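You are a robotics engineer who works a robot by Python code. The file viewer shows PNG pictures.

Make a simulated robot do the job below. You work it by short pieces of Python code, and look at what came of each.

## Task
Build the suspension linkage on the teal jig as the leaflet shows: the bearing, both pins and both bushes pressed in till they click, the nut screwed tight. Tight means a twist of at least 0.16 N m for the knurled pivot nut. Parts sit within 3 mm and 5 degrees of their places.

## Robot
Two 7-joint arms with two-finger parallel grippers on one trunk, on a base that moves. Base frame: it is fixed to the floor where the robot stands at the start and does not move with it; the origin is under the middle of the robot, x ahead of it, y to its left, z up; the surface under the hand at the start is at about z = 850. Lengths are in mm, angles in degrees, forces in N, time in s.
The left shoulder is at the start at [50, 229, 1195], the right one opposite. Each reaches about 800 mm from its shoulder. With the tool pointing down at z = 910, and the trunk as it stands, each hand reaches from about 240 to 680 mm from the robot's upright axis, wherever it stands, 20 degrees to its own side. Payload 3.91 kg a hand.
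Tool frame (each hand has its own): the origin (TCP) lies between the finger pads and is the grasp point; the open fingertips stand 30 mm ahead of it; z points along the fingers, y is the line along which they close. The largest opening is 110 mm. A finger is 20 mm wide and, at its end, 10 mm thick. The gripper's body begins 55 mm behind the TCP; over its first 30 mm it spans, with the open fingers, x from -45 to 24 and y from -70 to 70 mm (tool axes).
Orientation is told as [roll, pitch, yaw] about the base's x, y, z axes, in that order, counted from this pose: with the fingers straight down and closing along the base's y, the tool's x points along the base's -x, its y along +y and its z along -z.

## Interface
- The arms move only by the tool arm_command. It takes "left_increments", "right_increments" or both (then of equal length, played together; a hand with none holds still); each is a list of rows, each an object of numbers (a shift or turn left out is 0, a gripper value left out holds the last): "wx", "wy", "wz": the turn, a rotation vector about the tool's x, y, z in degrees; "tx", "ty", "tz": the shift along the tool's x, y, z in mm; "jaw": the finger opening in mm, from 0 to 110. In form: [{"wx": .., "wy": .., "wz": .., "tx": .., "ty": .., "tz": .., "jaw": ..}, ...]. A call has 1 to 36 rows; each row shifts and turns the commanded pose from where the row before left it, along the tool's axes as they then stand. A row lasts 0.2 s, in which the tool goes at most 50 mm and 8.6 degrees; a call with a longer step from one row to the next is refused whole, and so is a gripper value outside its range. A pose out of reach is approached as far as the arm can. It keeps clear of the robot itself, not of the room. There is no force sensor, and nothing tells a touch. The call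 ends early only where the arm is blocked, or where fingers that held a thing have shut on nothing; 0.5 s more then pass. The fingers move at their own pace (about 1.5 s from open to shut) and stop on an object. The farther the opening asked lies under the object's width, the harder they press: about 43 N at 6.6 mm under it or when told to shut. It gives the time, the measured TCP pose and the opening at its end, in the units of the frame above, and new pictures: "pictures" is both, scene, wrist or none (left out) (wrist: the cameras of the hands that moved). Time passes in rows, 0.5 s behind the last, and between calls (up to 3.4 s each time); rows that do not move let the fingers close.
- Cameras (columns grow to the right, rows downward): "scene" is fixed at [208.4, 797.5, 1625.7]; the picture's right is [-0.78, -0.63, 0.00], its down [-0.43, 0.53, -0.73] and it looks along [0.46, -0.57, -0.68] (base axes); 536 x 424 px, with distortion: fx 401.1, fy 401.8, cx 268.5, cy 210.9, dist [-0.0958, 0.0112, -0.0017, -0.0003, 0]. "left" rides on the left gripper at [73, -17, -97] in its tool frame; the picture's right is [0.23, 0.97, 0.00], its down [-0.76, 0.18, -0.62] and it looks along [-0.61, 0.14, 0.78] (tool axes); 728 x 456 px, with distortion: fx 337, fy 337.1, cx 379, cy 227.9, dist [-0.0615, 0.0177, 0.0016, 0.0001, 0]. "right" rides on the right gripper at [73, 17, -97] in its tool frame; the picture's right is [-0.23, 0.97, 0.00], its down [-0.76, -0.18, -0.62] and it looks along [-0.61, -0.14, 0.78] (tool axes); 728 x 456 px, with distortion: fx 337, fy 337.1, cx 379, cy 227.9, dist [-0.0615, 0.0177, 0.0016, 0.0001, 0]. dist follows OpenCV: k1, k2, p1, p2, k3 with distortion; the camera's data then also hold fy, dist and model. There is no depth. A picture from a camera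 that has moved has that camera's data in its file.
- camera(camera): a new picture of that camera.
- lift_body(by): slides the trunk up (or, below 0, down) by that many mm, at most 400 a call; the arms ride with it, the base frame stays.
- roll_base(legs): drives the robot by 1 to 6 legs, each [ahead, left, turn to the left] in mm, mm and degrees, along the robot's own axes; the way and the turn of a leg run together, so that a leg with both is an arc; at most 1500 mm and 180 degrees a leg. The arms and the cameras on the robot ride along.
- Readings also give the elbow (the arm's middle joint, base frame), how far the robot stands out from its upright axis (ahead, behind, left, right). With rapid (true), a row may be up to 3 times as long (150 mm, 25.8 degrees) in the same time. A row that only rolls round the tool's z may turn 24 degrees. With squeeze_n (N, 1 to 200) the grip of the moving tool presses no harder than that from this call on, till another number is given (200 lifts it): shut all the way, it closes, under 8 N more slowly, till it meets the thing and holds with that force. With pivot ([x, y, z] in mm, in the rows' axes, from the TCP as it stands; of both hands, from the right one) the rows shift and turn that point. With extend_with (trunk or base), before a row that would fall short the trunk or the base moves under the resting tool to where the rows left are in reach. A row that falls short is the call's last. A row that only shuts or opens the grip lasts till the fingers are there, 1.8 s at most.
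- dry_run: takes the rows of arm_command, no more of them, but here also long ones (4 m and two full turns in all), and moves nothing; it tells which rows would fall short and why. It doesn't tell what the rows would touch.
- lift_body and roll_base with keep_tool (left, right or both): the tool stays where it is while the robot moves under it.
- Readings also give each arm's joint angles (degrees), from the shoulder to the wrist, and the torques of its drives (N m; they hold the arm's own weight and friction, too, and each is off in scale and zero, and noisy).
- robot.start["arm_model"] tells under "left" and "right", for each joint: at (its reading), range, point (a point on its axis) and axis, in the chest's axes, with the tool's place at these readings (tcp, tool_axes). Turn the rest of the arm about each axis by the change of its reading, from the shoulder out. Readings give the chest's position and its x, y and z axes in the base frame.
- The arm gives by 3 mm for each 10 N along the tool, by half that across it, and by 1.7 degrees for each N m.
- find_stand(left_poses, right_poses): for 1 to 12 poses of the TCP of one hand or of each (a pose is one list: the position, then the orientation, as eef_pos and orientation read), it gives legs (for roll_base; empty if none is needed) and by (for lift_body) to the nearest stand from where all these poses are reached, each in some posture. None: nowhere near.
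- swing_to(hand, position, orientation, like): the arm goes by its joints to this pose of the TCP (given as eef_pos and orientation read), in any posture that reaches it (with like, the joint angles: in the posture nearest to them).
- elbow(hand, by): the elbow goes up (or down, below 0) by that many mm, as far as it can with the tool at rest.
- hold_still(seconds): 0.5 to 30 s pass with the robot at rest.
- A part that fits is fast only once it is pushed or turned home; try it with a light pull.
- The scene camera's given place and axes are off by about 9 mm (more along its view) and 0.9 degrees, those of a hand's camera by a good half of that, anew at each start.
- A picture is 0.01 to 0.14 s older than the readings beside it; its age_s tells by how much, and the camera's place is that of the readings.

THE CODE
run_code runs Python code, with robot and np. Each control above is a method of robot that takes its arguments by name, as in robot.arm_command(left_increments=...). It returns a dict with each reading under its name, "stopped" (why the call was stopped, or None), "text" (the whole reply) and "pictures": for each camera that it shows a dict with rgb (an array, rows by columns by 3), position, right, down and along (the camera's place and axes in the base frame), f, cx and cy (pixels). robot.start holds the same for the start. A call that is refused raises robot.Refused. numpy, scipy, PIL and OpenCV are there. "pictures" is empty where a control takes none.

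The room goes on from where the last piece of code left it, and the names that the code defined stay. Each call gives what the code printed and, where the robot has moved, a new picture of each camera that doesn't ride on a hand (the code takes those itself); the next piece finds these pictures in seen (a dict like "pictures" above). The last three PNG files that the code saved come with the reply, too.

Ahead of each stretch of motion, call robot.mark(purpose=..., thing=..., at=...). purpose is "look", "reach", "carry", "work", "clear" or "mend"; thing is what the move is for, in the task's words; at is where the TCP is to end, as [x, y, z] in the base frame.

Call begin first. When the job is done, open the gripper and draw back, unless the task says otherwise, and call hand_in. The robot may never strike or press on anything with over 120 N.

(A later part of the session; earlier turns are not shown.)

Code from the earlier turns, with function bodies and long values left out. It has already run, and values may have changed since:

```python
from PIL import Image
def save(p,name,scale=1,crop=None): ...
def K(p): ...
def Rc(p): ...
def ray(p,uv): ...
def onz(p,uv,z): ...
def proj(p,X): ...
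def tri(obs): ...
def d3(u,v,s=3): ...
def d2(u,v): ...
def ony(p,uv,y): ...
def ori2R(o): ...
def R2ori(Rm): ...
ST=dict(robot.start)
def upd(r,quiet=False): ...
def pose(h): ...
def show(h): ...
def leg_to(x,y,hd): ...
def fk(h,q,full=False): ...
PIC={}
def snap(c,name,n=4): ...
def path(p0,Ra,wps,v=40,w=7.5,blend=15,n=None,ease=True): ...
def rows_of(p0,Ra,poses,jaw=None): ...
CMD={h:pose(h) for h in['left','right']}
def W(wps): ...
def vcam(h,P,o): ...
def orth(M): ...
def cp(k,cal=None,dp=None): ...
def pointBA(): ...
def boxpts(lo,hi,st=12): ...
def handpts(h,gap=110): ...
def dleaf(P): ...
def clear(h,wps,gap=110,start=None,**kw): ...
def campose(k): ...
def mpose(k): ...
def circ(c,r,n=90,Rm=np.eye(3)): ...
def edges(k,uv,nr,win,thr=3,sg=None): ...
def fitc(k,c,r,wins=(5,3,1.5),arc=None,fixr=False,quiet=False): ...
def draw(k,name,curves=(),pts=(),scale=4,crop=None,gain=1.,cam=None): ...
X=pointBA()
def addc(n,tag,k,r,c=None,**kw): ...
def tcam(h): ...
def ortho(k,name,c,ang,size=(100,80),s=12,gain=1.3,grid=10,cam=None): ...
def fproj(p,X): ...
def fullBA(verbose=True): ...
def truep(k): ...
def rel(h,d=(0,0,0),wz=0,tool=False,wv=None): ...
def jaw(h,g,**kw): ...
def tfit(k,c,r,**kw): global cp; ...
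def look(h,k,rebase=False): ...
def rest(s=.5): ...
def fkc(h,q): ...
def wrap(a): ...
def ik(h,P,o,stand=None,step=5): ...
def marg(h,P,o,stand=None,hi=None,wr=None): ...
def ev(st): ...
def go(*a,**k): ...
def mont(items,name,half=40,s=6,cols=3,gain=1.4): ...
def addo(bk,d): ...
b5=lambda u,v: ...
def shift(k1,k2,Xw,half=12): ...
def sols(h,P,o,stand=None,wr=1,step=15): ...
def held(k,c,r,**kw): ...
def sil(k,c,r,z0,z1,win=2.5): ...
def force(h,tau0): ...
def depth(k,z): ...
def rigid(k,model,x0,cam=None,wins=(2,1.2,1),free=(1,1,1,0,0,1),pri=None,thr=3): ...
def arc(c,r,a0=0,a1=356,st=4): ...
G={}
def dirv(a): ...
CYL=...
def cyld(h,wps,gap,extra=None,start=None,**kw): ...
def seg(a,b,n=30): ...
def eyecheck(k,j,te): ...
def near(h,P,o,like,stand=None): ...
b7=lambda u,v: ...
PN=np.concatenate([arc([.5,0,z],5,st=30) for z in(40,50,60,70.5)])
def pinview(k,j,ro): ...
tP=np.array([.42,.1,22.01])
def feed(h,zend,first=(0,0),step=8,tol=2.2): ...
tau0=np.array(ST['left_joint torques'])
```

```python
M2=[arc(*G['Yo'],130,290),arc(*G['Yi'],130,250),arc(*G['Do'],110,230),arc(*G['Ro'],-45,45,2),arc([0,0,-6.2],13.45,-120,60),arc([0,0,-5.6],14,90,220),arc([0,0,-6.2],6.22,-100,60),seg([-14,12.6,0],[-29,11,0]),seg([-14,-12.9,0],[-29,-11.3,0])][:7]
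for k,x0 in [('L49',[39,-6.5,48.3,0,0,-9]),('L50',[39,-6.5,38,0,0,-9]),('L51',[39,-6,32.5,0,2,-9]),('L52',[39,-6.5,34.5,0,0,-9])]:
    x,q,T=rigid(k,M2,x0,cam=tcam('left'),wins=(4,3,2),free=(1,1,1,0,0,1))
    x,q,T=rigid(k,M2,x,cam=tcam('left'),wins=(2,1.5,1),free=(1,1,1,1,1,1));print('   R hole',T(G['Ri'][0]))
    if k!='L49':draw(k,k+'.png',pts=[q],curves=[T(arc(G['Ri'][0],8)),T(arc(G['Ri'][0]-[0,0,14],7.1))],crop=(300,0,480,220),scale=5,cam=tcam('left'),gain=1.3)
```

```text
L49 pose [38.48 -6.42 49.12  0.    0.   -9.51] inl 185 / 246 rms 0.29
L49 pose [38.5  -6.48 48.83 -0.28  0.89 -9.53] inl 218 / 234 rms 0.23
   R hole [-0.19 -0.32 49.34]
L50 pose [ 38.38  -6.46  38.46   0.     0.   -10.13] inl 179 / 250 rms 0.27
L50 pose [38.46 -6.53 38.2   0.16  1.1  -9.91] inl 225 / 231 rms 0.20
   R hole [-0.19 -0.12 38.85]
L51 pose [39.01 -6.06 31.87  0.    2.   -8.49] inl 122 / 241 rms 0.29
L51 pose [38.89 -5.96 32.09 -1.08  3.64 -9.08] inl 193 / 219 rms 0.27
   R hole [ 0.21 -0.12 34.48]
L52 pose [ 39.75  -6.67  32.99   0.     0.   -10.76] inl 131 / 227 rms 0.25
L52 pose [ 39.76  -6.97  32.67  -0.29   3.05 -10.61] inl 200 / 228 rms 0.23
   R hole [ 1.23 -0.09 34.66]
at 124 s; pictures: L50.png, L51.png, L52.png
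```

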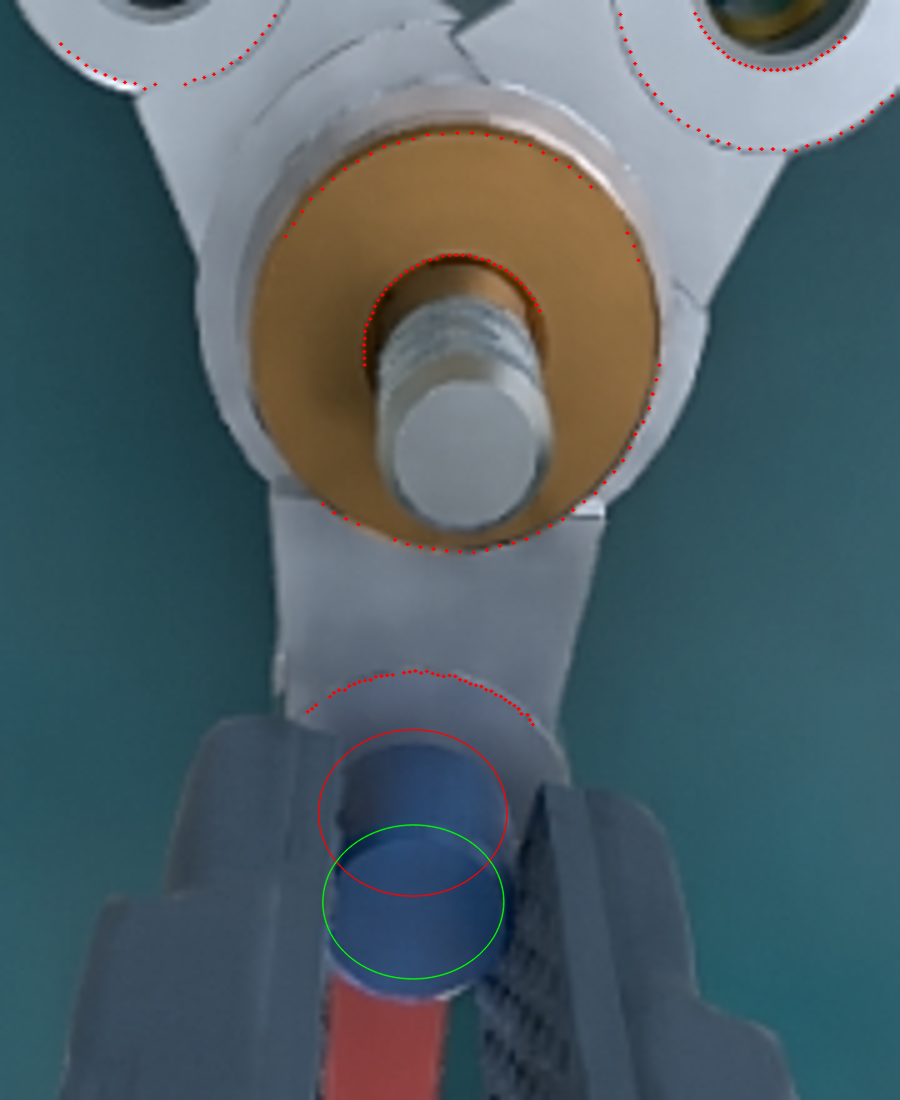

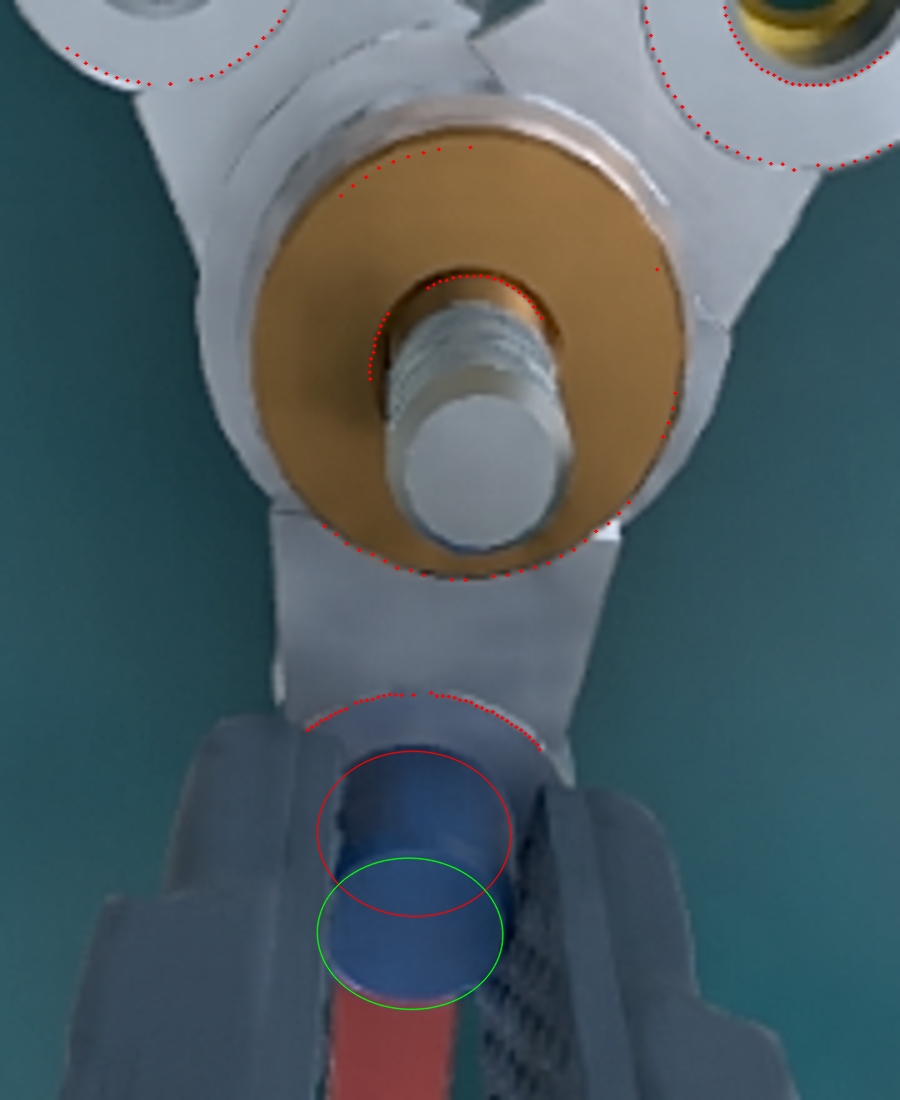

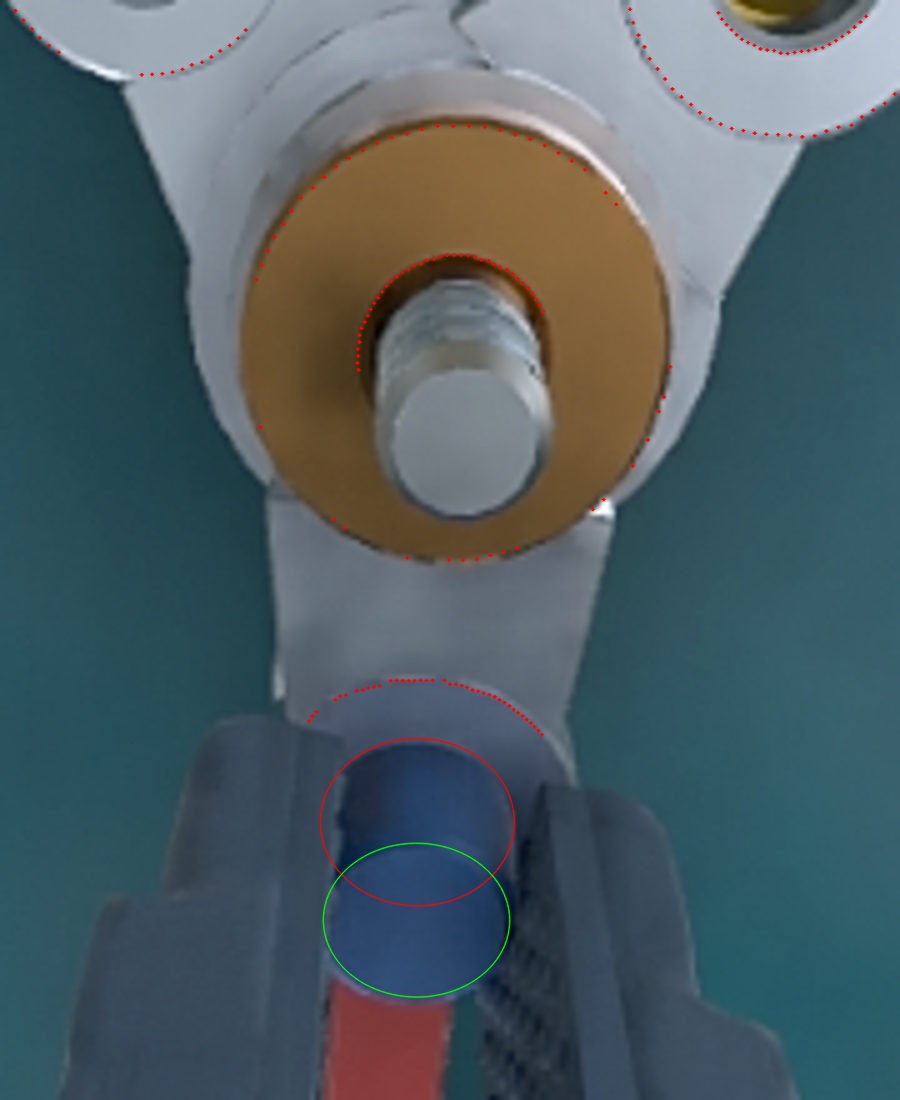

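```python
go(left=[rel('left',[0,0,-5.5])],v=4);jaw('left',23);look('left','L53')
x,q,T=rigid('L53',M2,[39,-6.5,34,0,0,-9.5],cam=tcam('left'),wins=(4,3,2),free=(1,1,1,0,0,1));x,q,T=rigid('L53',M2,x,cam=tcam('left'),wins=(2,1.5,1),free=(1,1,1,1,1,1));hR=T(G['Ri'][0]);print('   R hole',hR)
a=tfit('L53',hR-[0,0,14],7.1,wins=(2,1.2,1))
draw('L53','a.png',pts=[q,a[2]],curves=[T(arc(G['Ri'][0],8))],crop=(300,0,480,220),scale=5,cam=tcam('left'),gain=1.3);save(look('right','R25'),'r.png',10,(360,170,460,260))
```

```text
left [611.0, 53.9, 940.6] [0.0, 0.0, 85.0] gap 14.4 q [72.8, 96.1, -87.9, 130.6, -98.5, 77.5, -9.4] tau [3.12, 3.38, 4.24, 0.35, -0.08, -0.63, -0.03]
  err [ 0.75 -0.35  0.1 ] [0. 0. 0.] rows 3 t 124.8
left [609.6, 55.3, 940.3] [0.0, 0.0, 85.0] gap 23.5 q [72.8, 96.1, -88.0, 130.6, -98.6, 77.4, -9.4] tau [3.78, 2.96, 4.5, 0.53, 0.11, 0.09, -0.06]
L53 [609.79  54.3  940.1 ] [-0.01  0.   84.99] minus cmd [-0.46  0.05 -0.4 ]
L53 pose [ 39.87  -6.33  33.5    0.     0.   -10.29] inl 149 / 240 rms 0.30
L53 pose [ 40.14  -6.31  32.24  -0.64   1.15 -10.53] inl 198 / 226 rms 0.26
   R hole [ 1.56  0.52 32.92]
L53 c [ 0.97  0.04 18.92] r 7.09 n 70 rms 0.08
R25 [ 438.44 -263.32 1049.95] [  0.1  -31.82  61.63] minus cmd [-0.   -0.65  0.21]
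at 125 s; pictures: scene, a.png, r.png
```

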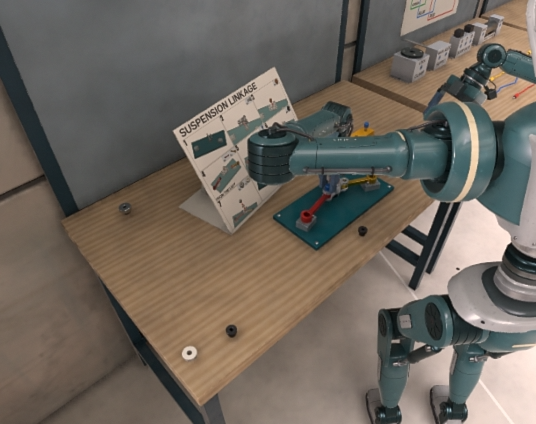

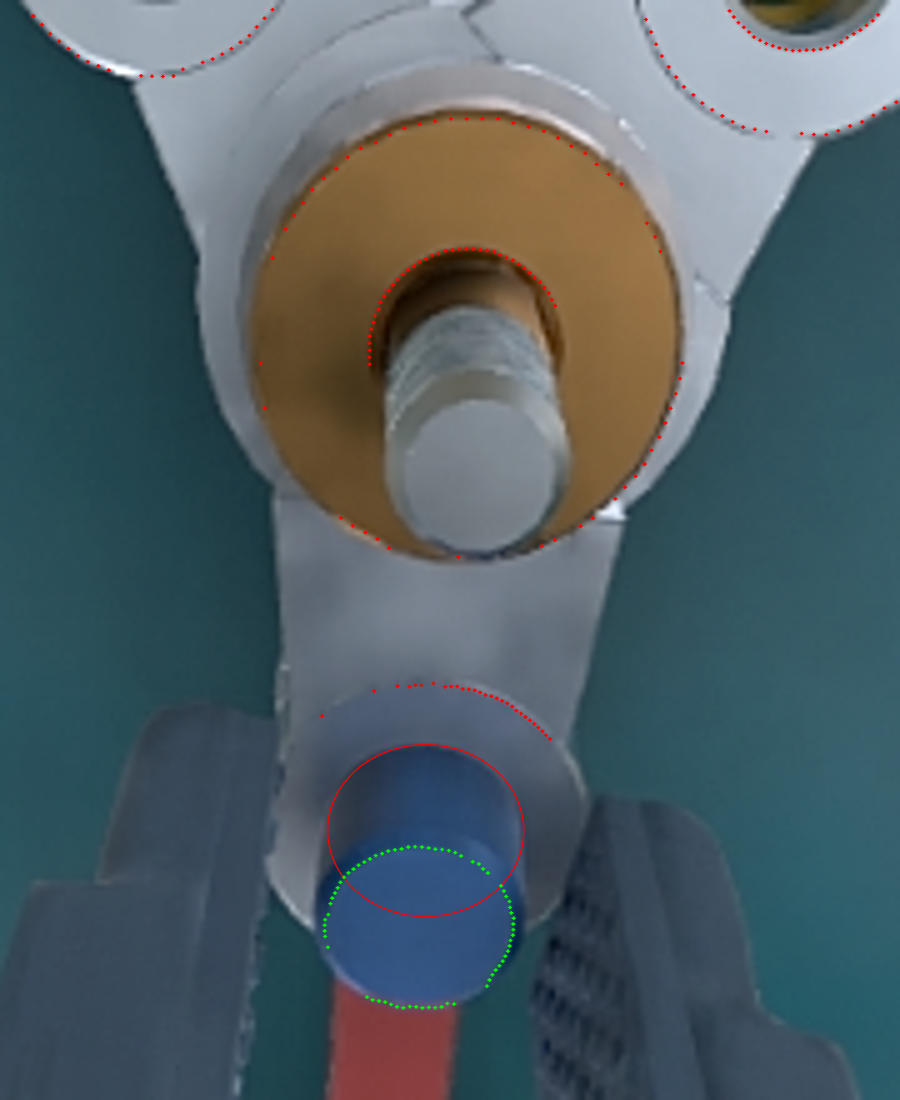

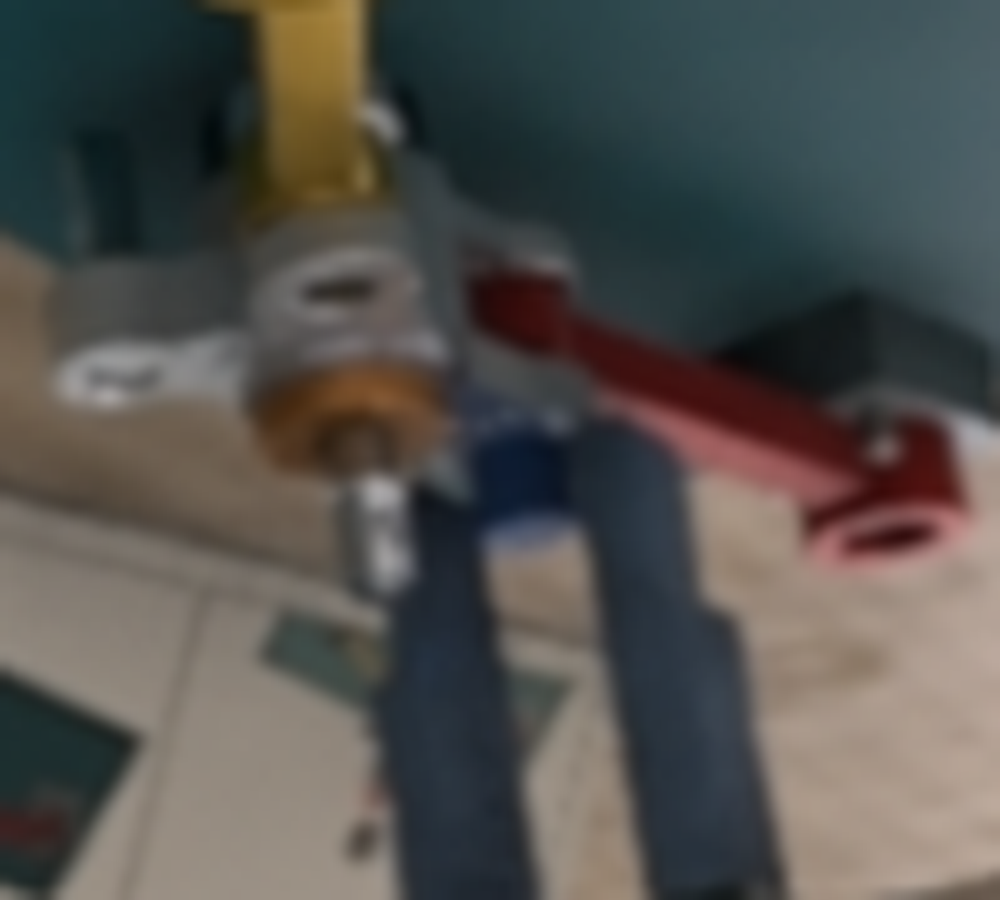

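```python
jaw('left',0);look('left','L54')
go(left=[rel('left',[0,0,4])],v=3);print('F',force('left',tau0));look('left','L55');look('right','R26')
def pair(k1,k2,crop,s,name,gain=1.3):
    ims=[np.array(Image.fromarray((255*(PIC[k]['rgb']/255.)**(1/gain)).astype('uint8')).crop(crop).resize(((crop[2]-crop[0])*s,(crop[3]-crop[1])*s),Image.BICUBIC)) for k in(k1,k2)];Image.fromarray(np.hstack(ims)).save(name)
pair('L54','L55',(300,0,480,220),4,'a.png');pair('R25','R26',(360,170,460,260),7,'r.png')
```

```text
left [609.7, 55.2, 940.4] [0.0, 0.0, 85.0] gap 14.5 q [72.8, 96.1, -88.0, 130.6, -98.6, 77.4, -9.4] tau [3.61, 3.5, 4.23, 0.85, 0.01, -0.03, -0.02]
L54 [609.85  54.26 940.2 ] [-0.01 -0.   84.98] minus cmd [-0.4   0.01 -0.3 ]
left [609.8, 54.3, 943.7] [0.1, -0.2, 85.0] gap 14.5 q [73.0, 96.3, -87.5, 130.7, -98.1, 78.1, -9.4] tau [4.26, 3.87, 5.02, 1.23, 0.06, -0.07, -0.01]
  err [-0.45  0.05 -0.8 ] [0.21 0.08 0.  ] rows 3 t 126.8
F [ 2.39 -2.12 -6.18]
L55 [609.96  54.04 943.41] [ 0.13 -0.17 84.98] minus cmd [-0.29 -0.21 -1.09]
R26 [ 438.63 -263.32 1049.99] [  0.1  -31.82  61.63] minus cmd [ 0.19 -0.65  0.25]
at 127 s; pictures: scene, a.png, r.png
```

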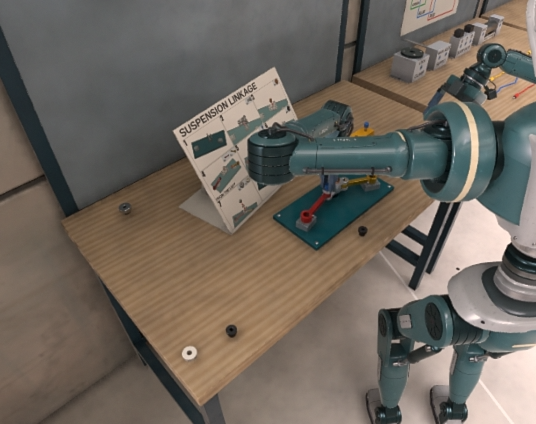

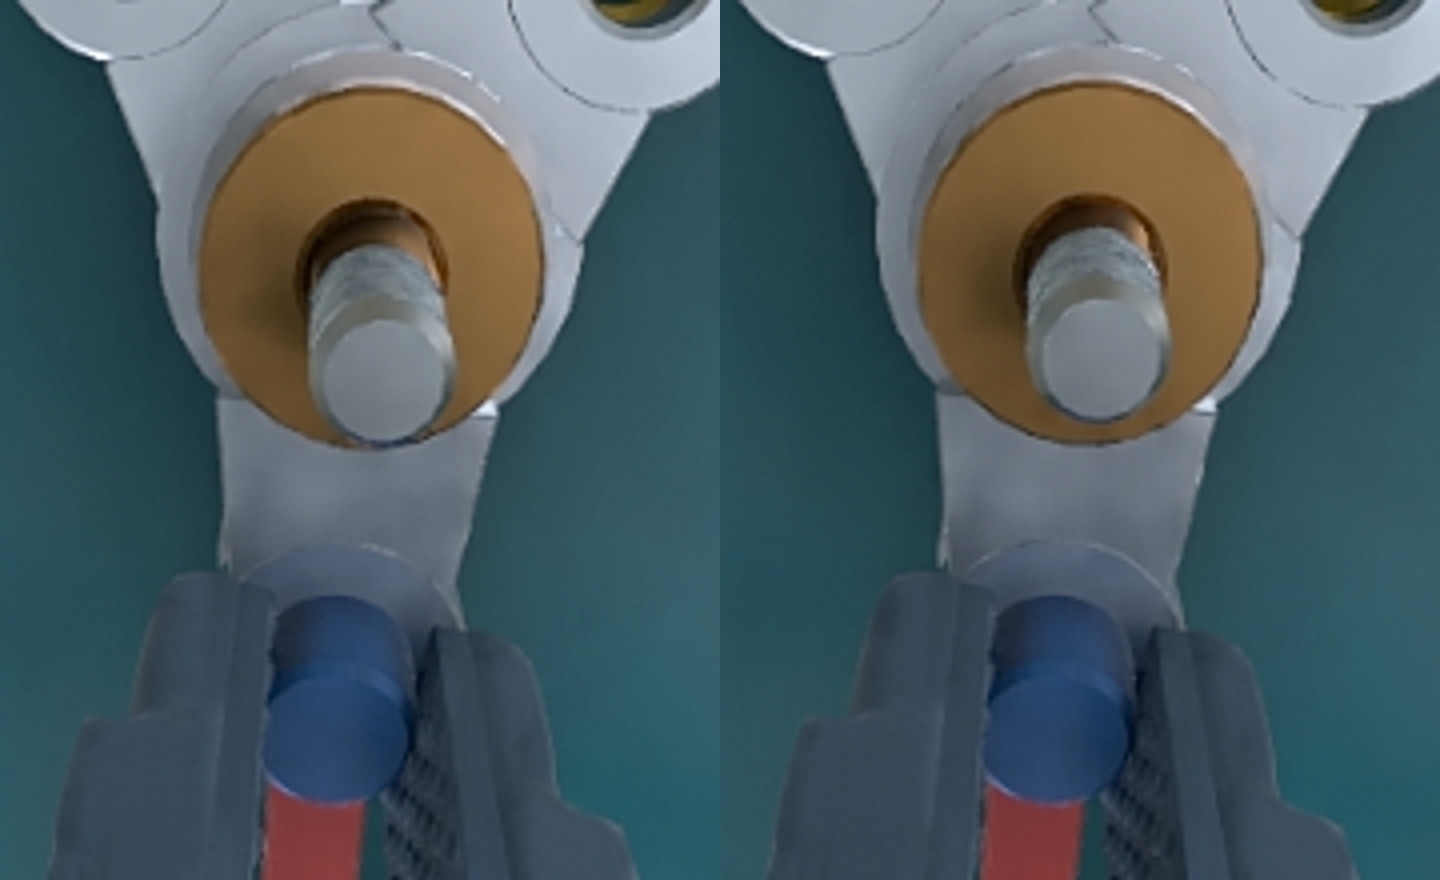

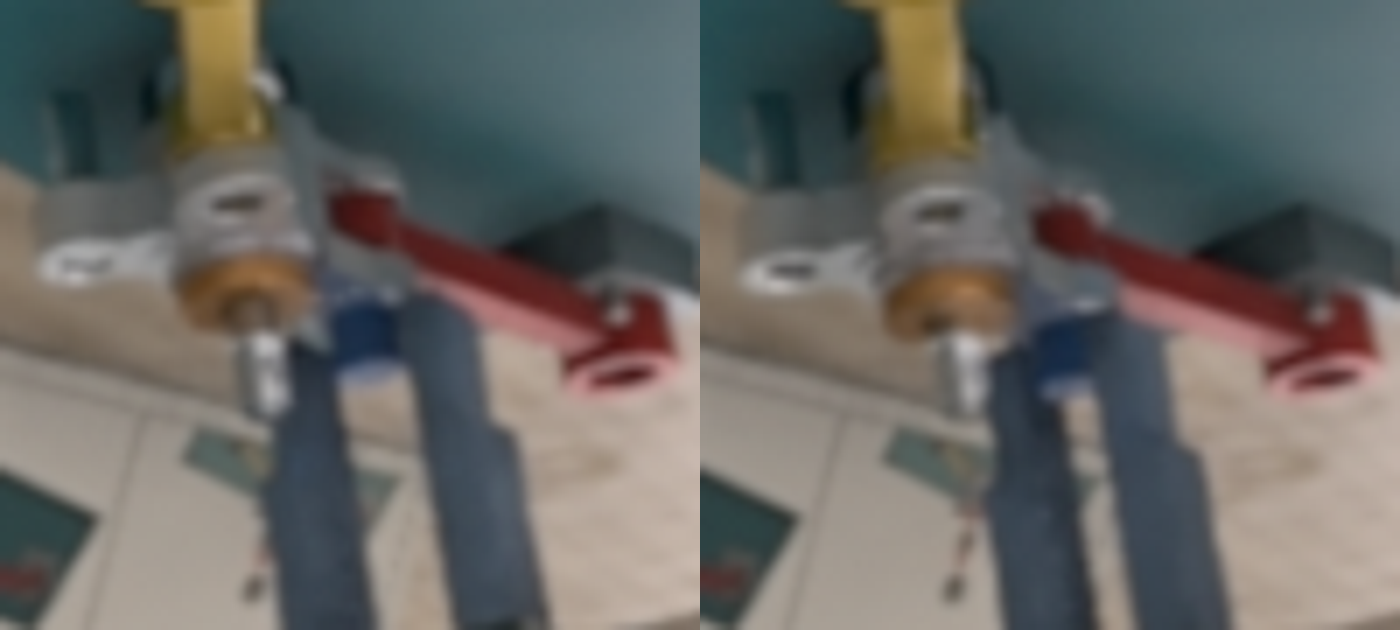

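```python
go(left=[rel('left',[0,0,-4])],v=3)
robot.mark(purpose='clear',thing='pin',at=[600,40,980])
jaw('left',32)
CYL['pin1']=(610.5,53.3,8,921.5)
w1=[([610,54,965],[0,0,85]),([597,36,980],[0,0,85])];cyld('left',w1,32,blend=6)
go(left=w1,blend=6,v=20);look('left','L56')
ho=fitc('L56',X['jY'],11.2,wins=(3,1.5,1));hi=fitc('L56',ho[0],6.2,wins=(1.2,1,1))
c=np.round(proj(cp('L56'),ho[0])).astype(int)
draw('L56','a.png',curves=[circ(hi[0]-[0,0,11],5.35),circ(hi[0]-[0,0,21],5.35)],crop=(c[0]-35,max(0,c[1]-40),c[0]+35,c[1]+30),scale=14,gain=1.6);save(PIC['L56'],'l.png',2)
```

```text
left [609.3, 54.2, 940.5] [-0.1, 0.0, 85.0] gap 14.5 q [72.6, 96.2, -87.8, 130.7, -98.7, 77.3, -9.2] tau [3.37, 4.05, 4.43, 1.36, 0.04, -0.2, -0.06]
  err [-0.95 -0.05  0.  ] [-0.01 -0.1  -0.  ] rows 3 t 127.8
left [609.2, 54.2, 940.5] [-0.1, 0.1, 85.0] gap 32.5 q [72.6, 96.2, -87.8, 130.8, -98.7, 77.3, -9.2] tau [3.19, 2.99, 4.18, 0.48, 0.06, -0.01, -0.04]
{'post': 12.5, 'hub': 12.2, 'R': 3.3, 'Y': 44.4, 'D': 39.2, 'bush1': 105.6, 'redB': 82.8, 'yelB': 106.5, 'pin1': 7.6, 'pin2': 352.5}
left [597.2, 36.7, 978.8] [-0.2, 0.0, 85.1] gap 32.5 q [81.5, 93.9, -87.3, 133.3, -93.7, 85.4, -5.1] tau [4.08, 1.4, 4.58, 0.52, 0.1, 0.07, 0.03]
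  err [ 0.2  0.7 -1.2] [-0.02 -0.2   0.1 ] rows 5 t 129.7
L56 [597.14  36.97 979.56] [-0.1  -0.05 85.12] minus cmd [ 0.14  0.97 -0.44]
L56 c [594.92 -10.41 904.4 ] r 11.30 n 69 rms 0.11
L56 c [594.9  -10.51 904.4 ] r 6.22 n 83 rms 0.06
at 130 s; pictures: scene, a.png, l.png
```

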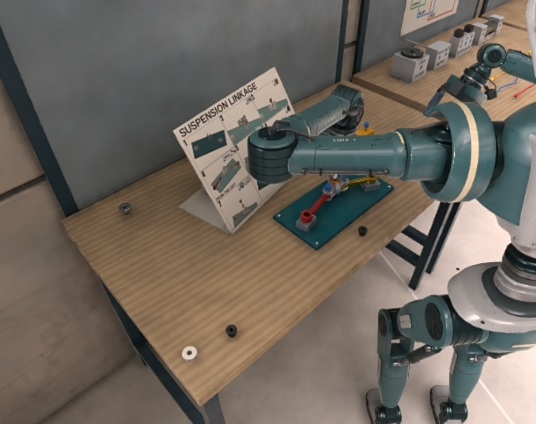

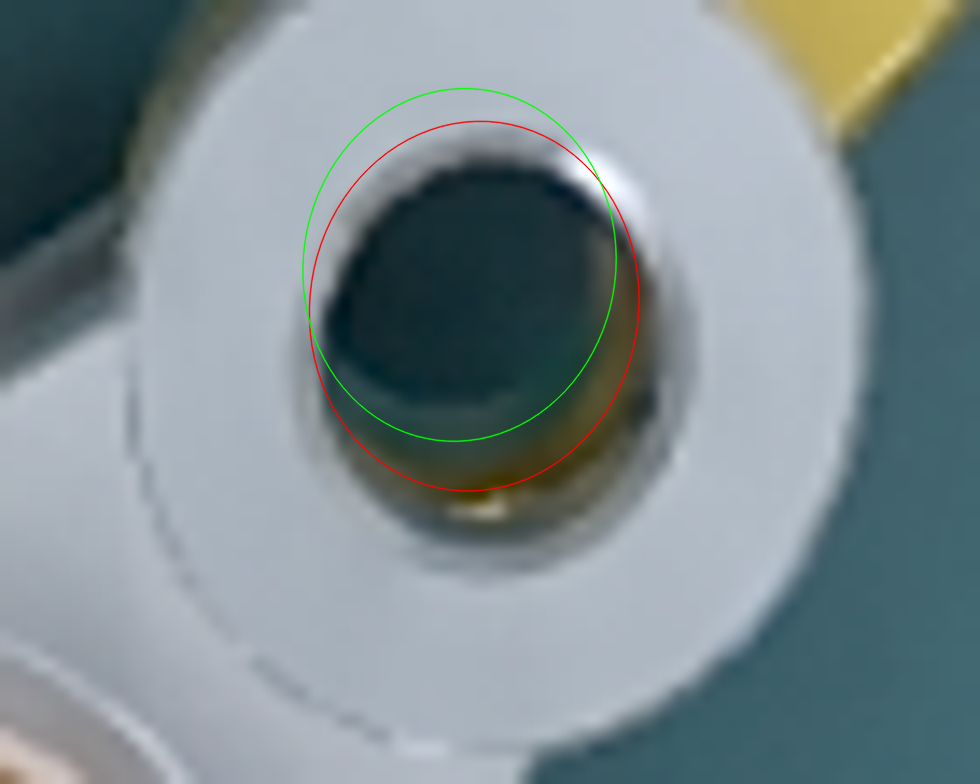

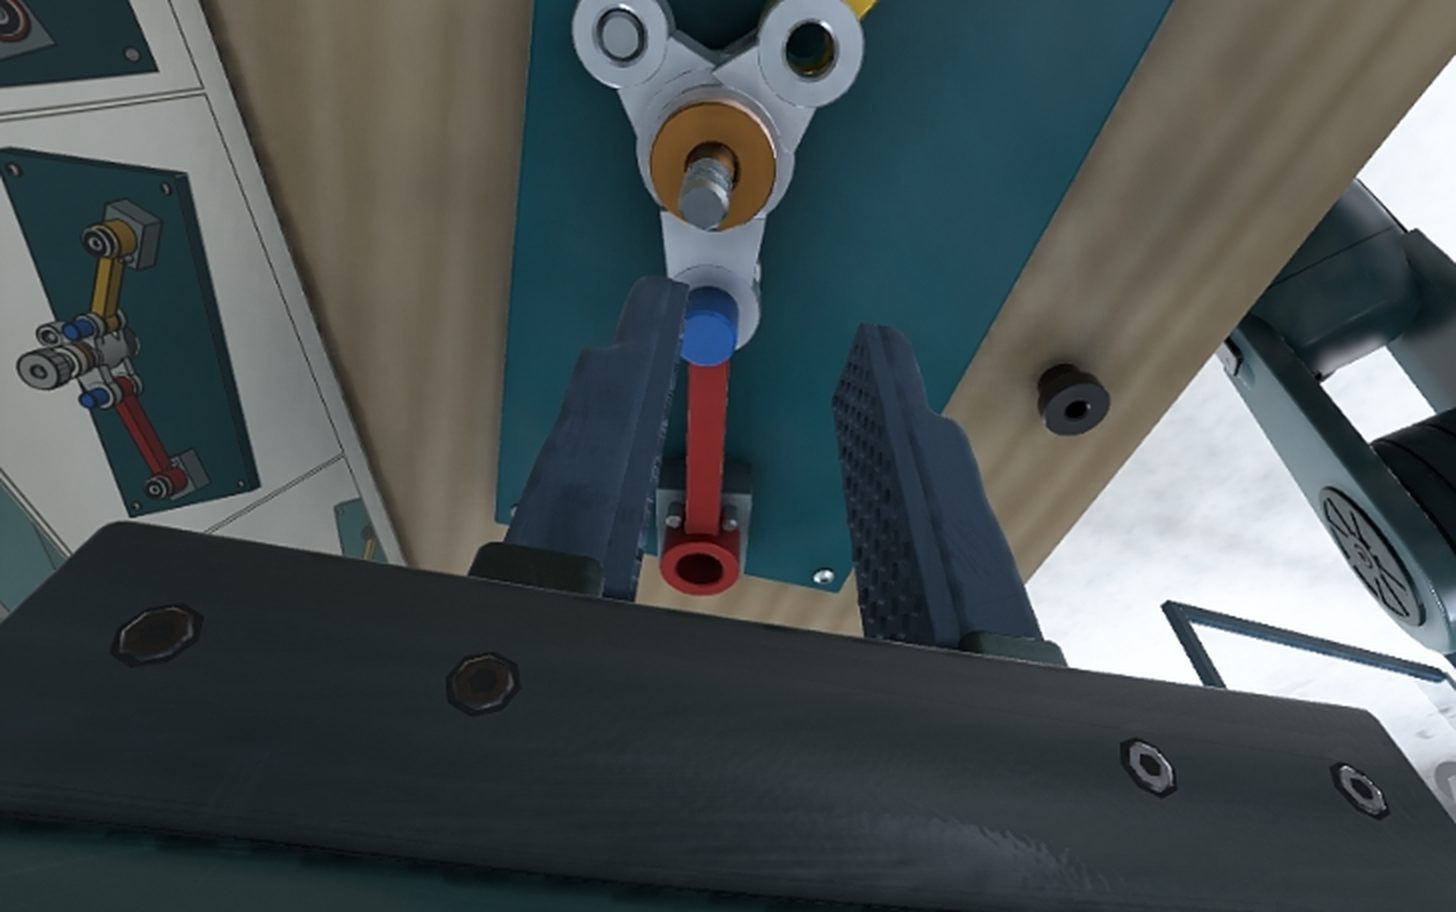

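```python
X['jY']=hi[0].copy();rB=fitc('L56',[603.5,163,901],14.6,wins=(2.5,1.5,1))
robot.mark(purpose='reach',thing='pin',at=[695.7,-325.5,923.5])
w1=[([625,-60,982],[0,0,85]),([694,-320,955],[0,0,85]),([695.5,-325.5,923],[0,0,85])];cyld('left',w1,32,blend=8);clear('left',w1,32,blend=8)
go(left=w1,blend=8);rest()
look('left','L57');P,Q=truep('L57');a=tfit('L57',Q.T@([695.7,-325.55,902]-P),7.15,wins=(2.5,1.5,1))
draw('L57','a.png',pts=[a[2]],crop=(300,80,470,260),scale=4,gain=1.3)
```

```text
L56 c [602.71 162.51 901.  ] r 14.93 n 85 rms 0.15
{'post': 11.6, 'hub': 36.5, 'R': 42.5, 'Y': 45.6, 'D': 49.4, 'bush1': 121.3, 'redB': 114.0, 'yelB': 61.6, 'pin1': 28.6, 'pin2': 6.5}
leaflet 120 other hand 85 zmin 893.0
left [694.3, -324.3, 925.4] [0.0, 0.0, 85.0] gap 32.5 q [81.6, 17.3, -87.9, 39.3, -94.8, 83.6, -22.7] tau [14.59, 1.0, 3.25, 0.69, -0.02, -0.14, 0.0]
  err [-1.2  1.2  2.4] [0. 0. 0.] rows 12 t 132.4
L57 [ 695.36 -324.5   925.7 ] [-0.09  0.03 85.02] minus cmd [-0.14  1.    2.7 ]
L57 c [ 1.56 -0.68 23.7 ] r 7.22 n 65 rms 0.09
at 133 s; pictures: scene, a.png
```

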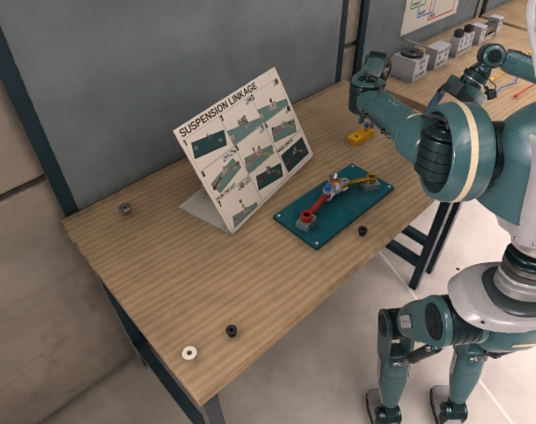

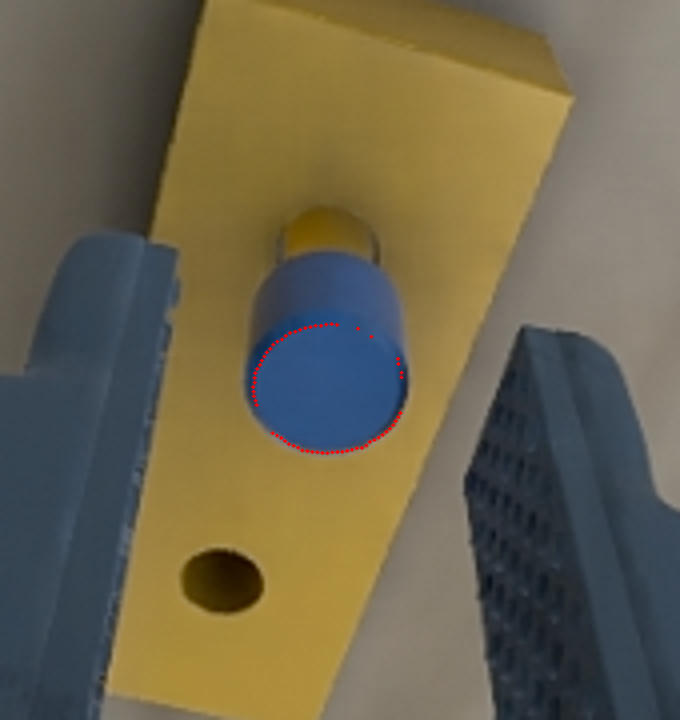

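```python
go(left=[rel('left',[1.1,-.55,1.6],tool=True)],n=2,jl=24);jaw('left',0);look('left','L58');P,Q=truep('L58');tP=tfit('L58',[.4,0,P[2]-902],7.1,wins=(2.5,1.5,1))[0]
robot.mark(purpose='carry',thing='pin',at=[595,-10.5,940])
CYL.pop('pin2');g=np.r_[X['jY'][:2],904.6+tP[2]+48.5+4]-ori2R([0,0,60])@[tP[0],0,0]
c0=CMD['left'][0]
go(left=[rel('left',[0,0,36])],v=12)
w1=[(c0+[-2,10,58],[0,0,85]),(g+[8,-20,14],[0,0,60]),(g,[0,0,60])];clear('left',w1,gap=16,blend=8);cyld('left',w1,16,PN,blend=8)
go(left=w1,blend=8);rest()
need=pinview('L59','jY',11.2)
```

```text
left [696.5, -327.3, 922.2] [-0.1, 0.0, 85.0] gap 24.3 q [81.4, 16.4, -87.9, 37.5, -94.8, 83.2, -23.5] tau [14.51, 0.0, 3.35, 0.23, 0.06, -0.08, -0.02]
  err [ 0.55 -0.66  0.8 ] [-0.01 -0.1  -0.  ] rows 2 t 133.6
left [696.4, -327.3, 922.2] [-0.1, 0.0, 85.0] gap 14.4 q [81.4, 16.4, -87.9, 37.5, -94.8, 83.2, -23.5] tau [14.84, 0.14, 3.2, 0.29, 0.04, -0.03, -0.02]
L58 [ 696.12 -327.53  922.73] [-0.09  0.04 85.  ] minus cmd [ 0.17 -0.88  1.33]
L58 c [ 0.27  0.06 20.73] r 7.23 n 46 rms 0.12
left [696.4, -326.5, 960.2] [-0.1, 0.1, 85.0] gap 14.3 q [84.8, 17.8, -87.3, 40.3, -94.1, 86.8, -22.3] tau [14.75, -0.22, 3.43, 0.14, 0.06, -0.13, -0.02]
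  err [0.45 0.14 2.8 ] [-0.11 -0.09  0.  ] rows 5 t 135.8
leaflet 133 other hand 84 zmin 929.6
{'post': 18.2, 'hub': 7.0, 'R': 47.6, 'Y': 2.3, 'D': 26.5, 'bush1': 143.3, 'redB': 148.0, 'yelB': 51.8, 'pin1': 52.0}
left [593.8, -10.3, 977.2] [-0.3, -0.1, 60.2] gap 14.3 q [82.7, 83.5, -87.8, 129.7, -94.1, 86.6, -23.2] tau [4.97, 1.89, 4.55, 0.58, 0.05, -0.07, -0.06]
  err [-1.23 -0.02 -0.63] [-0.06 -0.31  0.2 ] rows 11 t 138.5
L59 [594.62 -10.75 977.99] [-0.21 -0.14 60.23] minus cmd [-0.41 -0.47  0.16]
L59 c [-0.7  -0.44 73.59] r 11.43 n 41 rms 0.08
L59 c [-0.81 -0.45 73.59] r 6.20 n 43 rms 0.13
L59 c [ 0.34  0.22 20.73] r 7.25 n 46 rms 0.11
L59 c [-0.21  0.43 67.73] r 5.00 n 25 rms 0.14
need [0.92 0.59 0.  ]
at 139 s; pictures: scene, a.png
```

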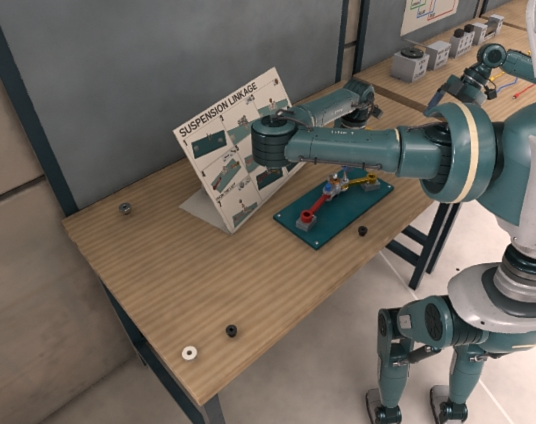

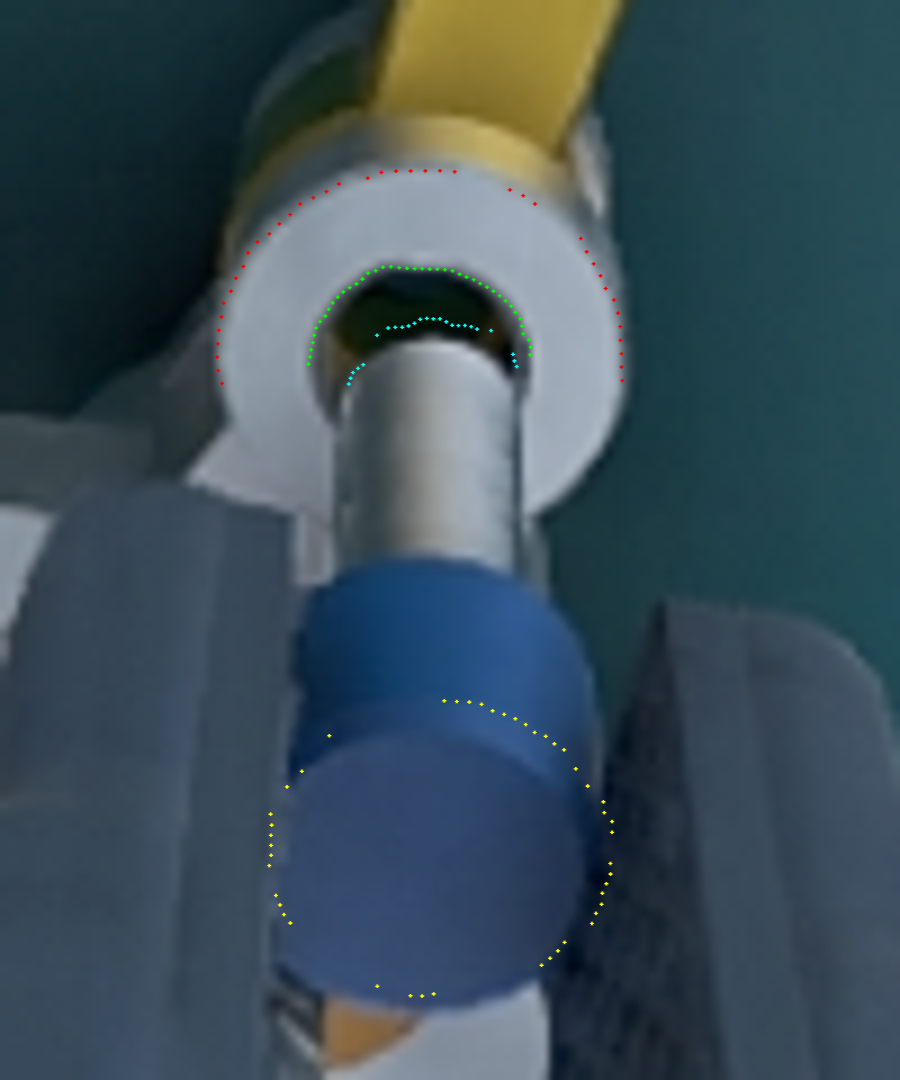

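```python
a=tfit('L59',[-.9,-.1,20.73],7.05,wins=(1.2,1,1));b=tfit('L59',[-1,-.1,34.73],8,wins=(1.5,1,1),arc=(-60,50),fixr=True);c=tfit('L59',[-1.2,0,67.73],5,wins=(1.5,1,1),arc=(-90,60),fixr=True)
tfit('L47',[.5,0,36.01],8,wins=(1.5,1,1),arc=(-60,50),fixr=True);tfit('L58',[-.9,-.1,20.73],7.05,wins=(1.2,1,1))
tP=np.array([c[0][0]+.2,c[0][1],20.73]);P,Q=truep('L59');print(Q@(np.array([-.75,-.45,20.73])-tP))
```

```text
L59 c [-0.94 -0.36 20.73] r 7.06 n 72 rms 0.09
L59 c [-0.85 -0.15 34.73] r 8.00 n 25 rms 0.07
L59 c [-1.3   0.22 67.73] r 5.00 n 38 rms 0.08
L47 c [ 0.66  0.07 36.01] r 8.00 n 25 rms 0.07
L58 c [-0.95 -0.33 20.73] r 7.05 n 70 rms 0.08
[ 0.4  -0.64  0.  ]
at 139 s; pictures: none, as the robot has not moved
```

```python
go(left=[rel('left',[.4,-.6,-2.8])],n=2);rest();need=pinview('L60','jY',11.2)
tau0=np.array(ST['left_joint torques'])
if np.linalg.norm(need)<1.0:
    ok=feed('left',941,need[:2]*.8,step=8.5,tol=3.5);print('F',force('left',tau0))
    look('left','L61');save(PIC['L61'],'a.png',5,(300,60,480,280));save(look('right','R27'),'r.png',10,(360,170,460,260))
```

```text
left [595.1, -11.8, 975.8] [-0.2, -0.1, 60.2] gap 14.3 q [82.4, 83.2, -88.0, 129.5, -94.5, 86.3, -23.2] tau [5.01, 1.98, 4.53, 0.55, 0.02, -0.13, 0.0]
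  err [-0.33 -0.92  0.77] [-0.01 -0.22  0.2 ] rows 2 t 139.5
L60 [594.91 -10.9  975.38] [-0.21 -0.18 60.22] minus cmd [-0.52 -0.02  0.35]
L60 c [-0.87  0.23 70.99] r 11.35 n 40 rms 0.12
L60 c [-0.92  0.18 70.99] r 6.20 n 42 rms 0.11
L60 c [-0.89 -0.35 20.73] r 7.02 n 68 rms 0.09
L60 c [-1.32  0.28 67.73] r 5.00 n 38 rms 0.08
need [-0.12 -0.2  -0.  ]
left [594.4, -11.0, 967.7] [-0.3, 0.0, 60.2] gap 14.3 q [81.4, 83.2, -88.7, 129.3, -95.7, 85.0, -23.1] tau [4.99, 1.76, 4.16, 0.47, 0.03, 0.23, -0.02]
  err [-0.93  0.03  1.17] [-0.15 -0.26  0.2 ] rows 3 t 140.9
left [594.5, -11.3, 958.5] [-0.3, -0.1, 60.2] gap 14.3 q [80.3, 82.9, -89.3, 129.1, -96.9, 83.9, -23.0] tau [4.45, 1.32, 3.62, 0.08, 0.05, -0.06, 0.0]
  err [-0.83 -0.27  0.47] [-0.06 -0.31  0.2 ] rows 3 t 141.8
left [594.3, -11.0, 952.2] [-0.3, -0.2, 60.2] gap 14.3 q [79.5, 82.5, -89.7, 128.7, -97.7, 83.0, -22.9] tau [3.32, 0.88, 2.74, -0.44, -0.07, -0.43, 0.0]
  err [-1.03  0.03  2.67] [ 0.02 -0.36  0.2 ] rows 3 t 142.7
left [595.5, -12.2, 944.0] [-0.2, 0.0, 60.1] gap 14.3 q [78.4, 82.3, -90.3, 128.3, -98.8, 81.8, -23.0] tau [3.52, 2.38, 2.93, -0.84, -0.18, -0.3, -0.03]
  err [ 0.17 -1.17  2.97] [-0.1  -0.17  0.1 ] rows 3 t 143.6
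left [595.2, -12.5, 941.2] [-0.3, -0.2, 60.2] gap 14.3 q [78.1, 82.1, -90.5, 128.2, -99.3, 81.5, -22.8] tau [3.4, 2.34, 2.75, -0.27, -0.14, -0.63, -0.06]
  err [-0.13 -1.47  3.17] [ 0.02 -0.36  0.2 ] rows 1 t 144.2
F [-1.01  0.39  8.3 ]
L61 [594.88 -12.77 941.46] [-0.33 -0.26 60.18] minus cmd [-0.45 -1.73  3.43]
R27 [ 436.96 -262.93 1049.03] [  0.06 -31.89  61.62] minus cmd [-1.48 -0.26 -0.72]
at 144 s; pictures: scene, a.png, r.png
```

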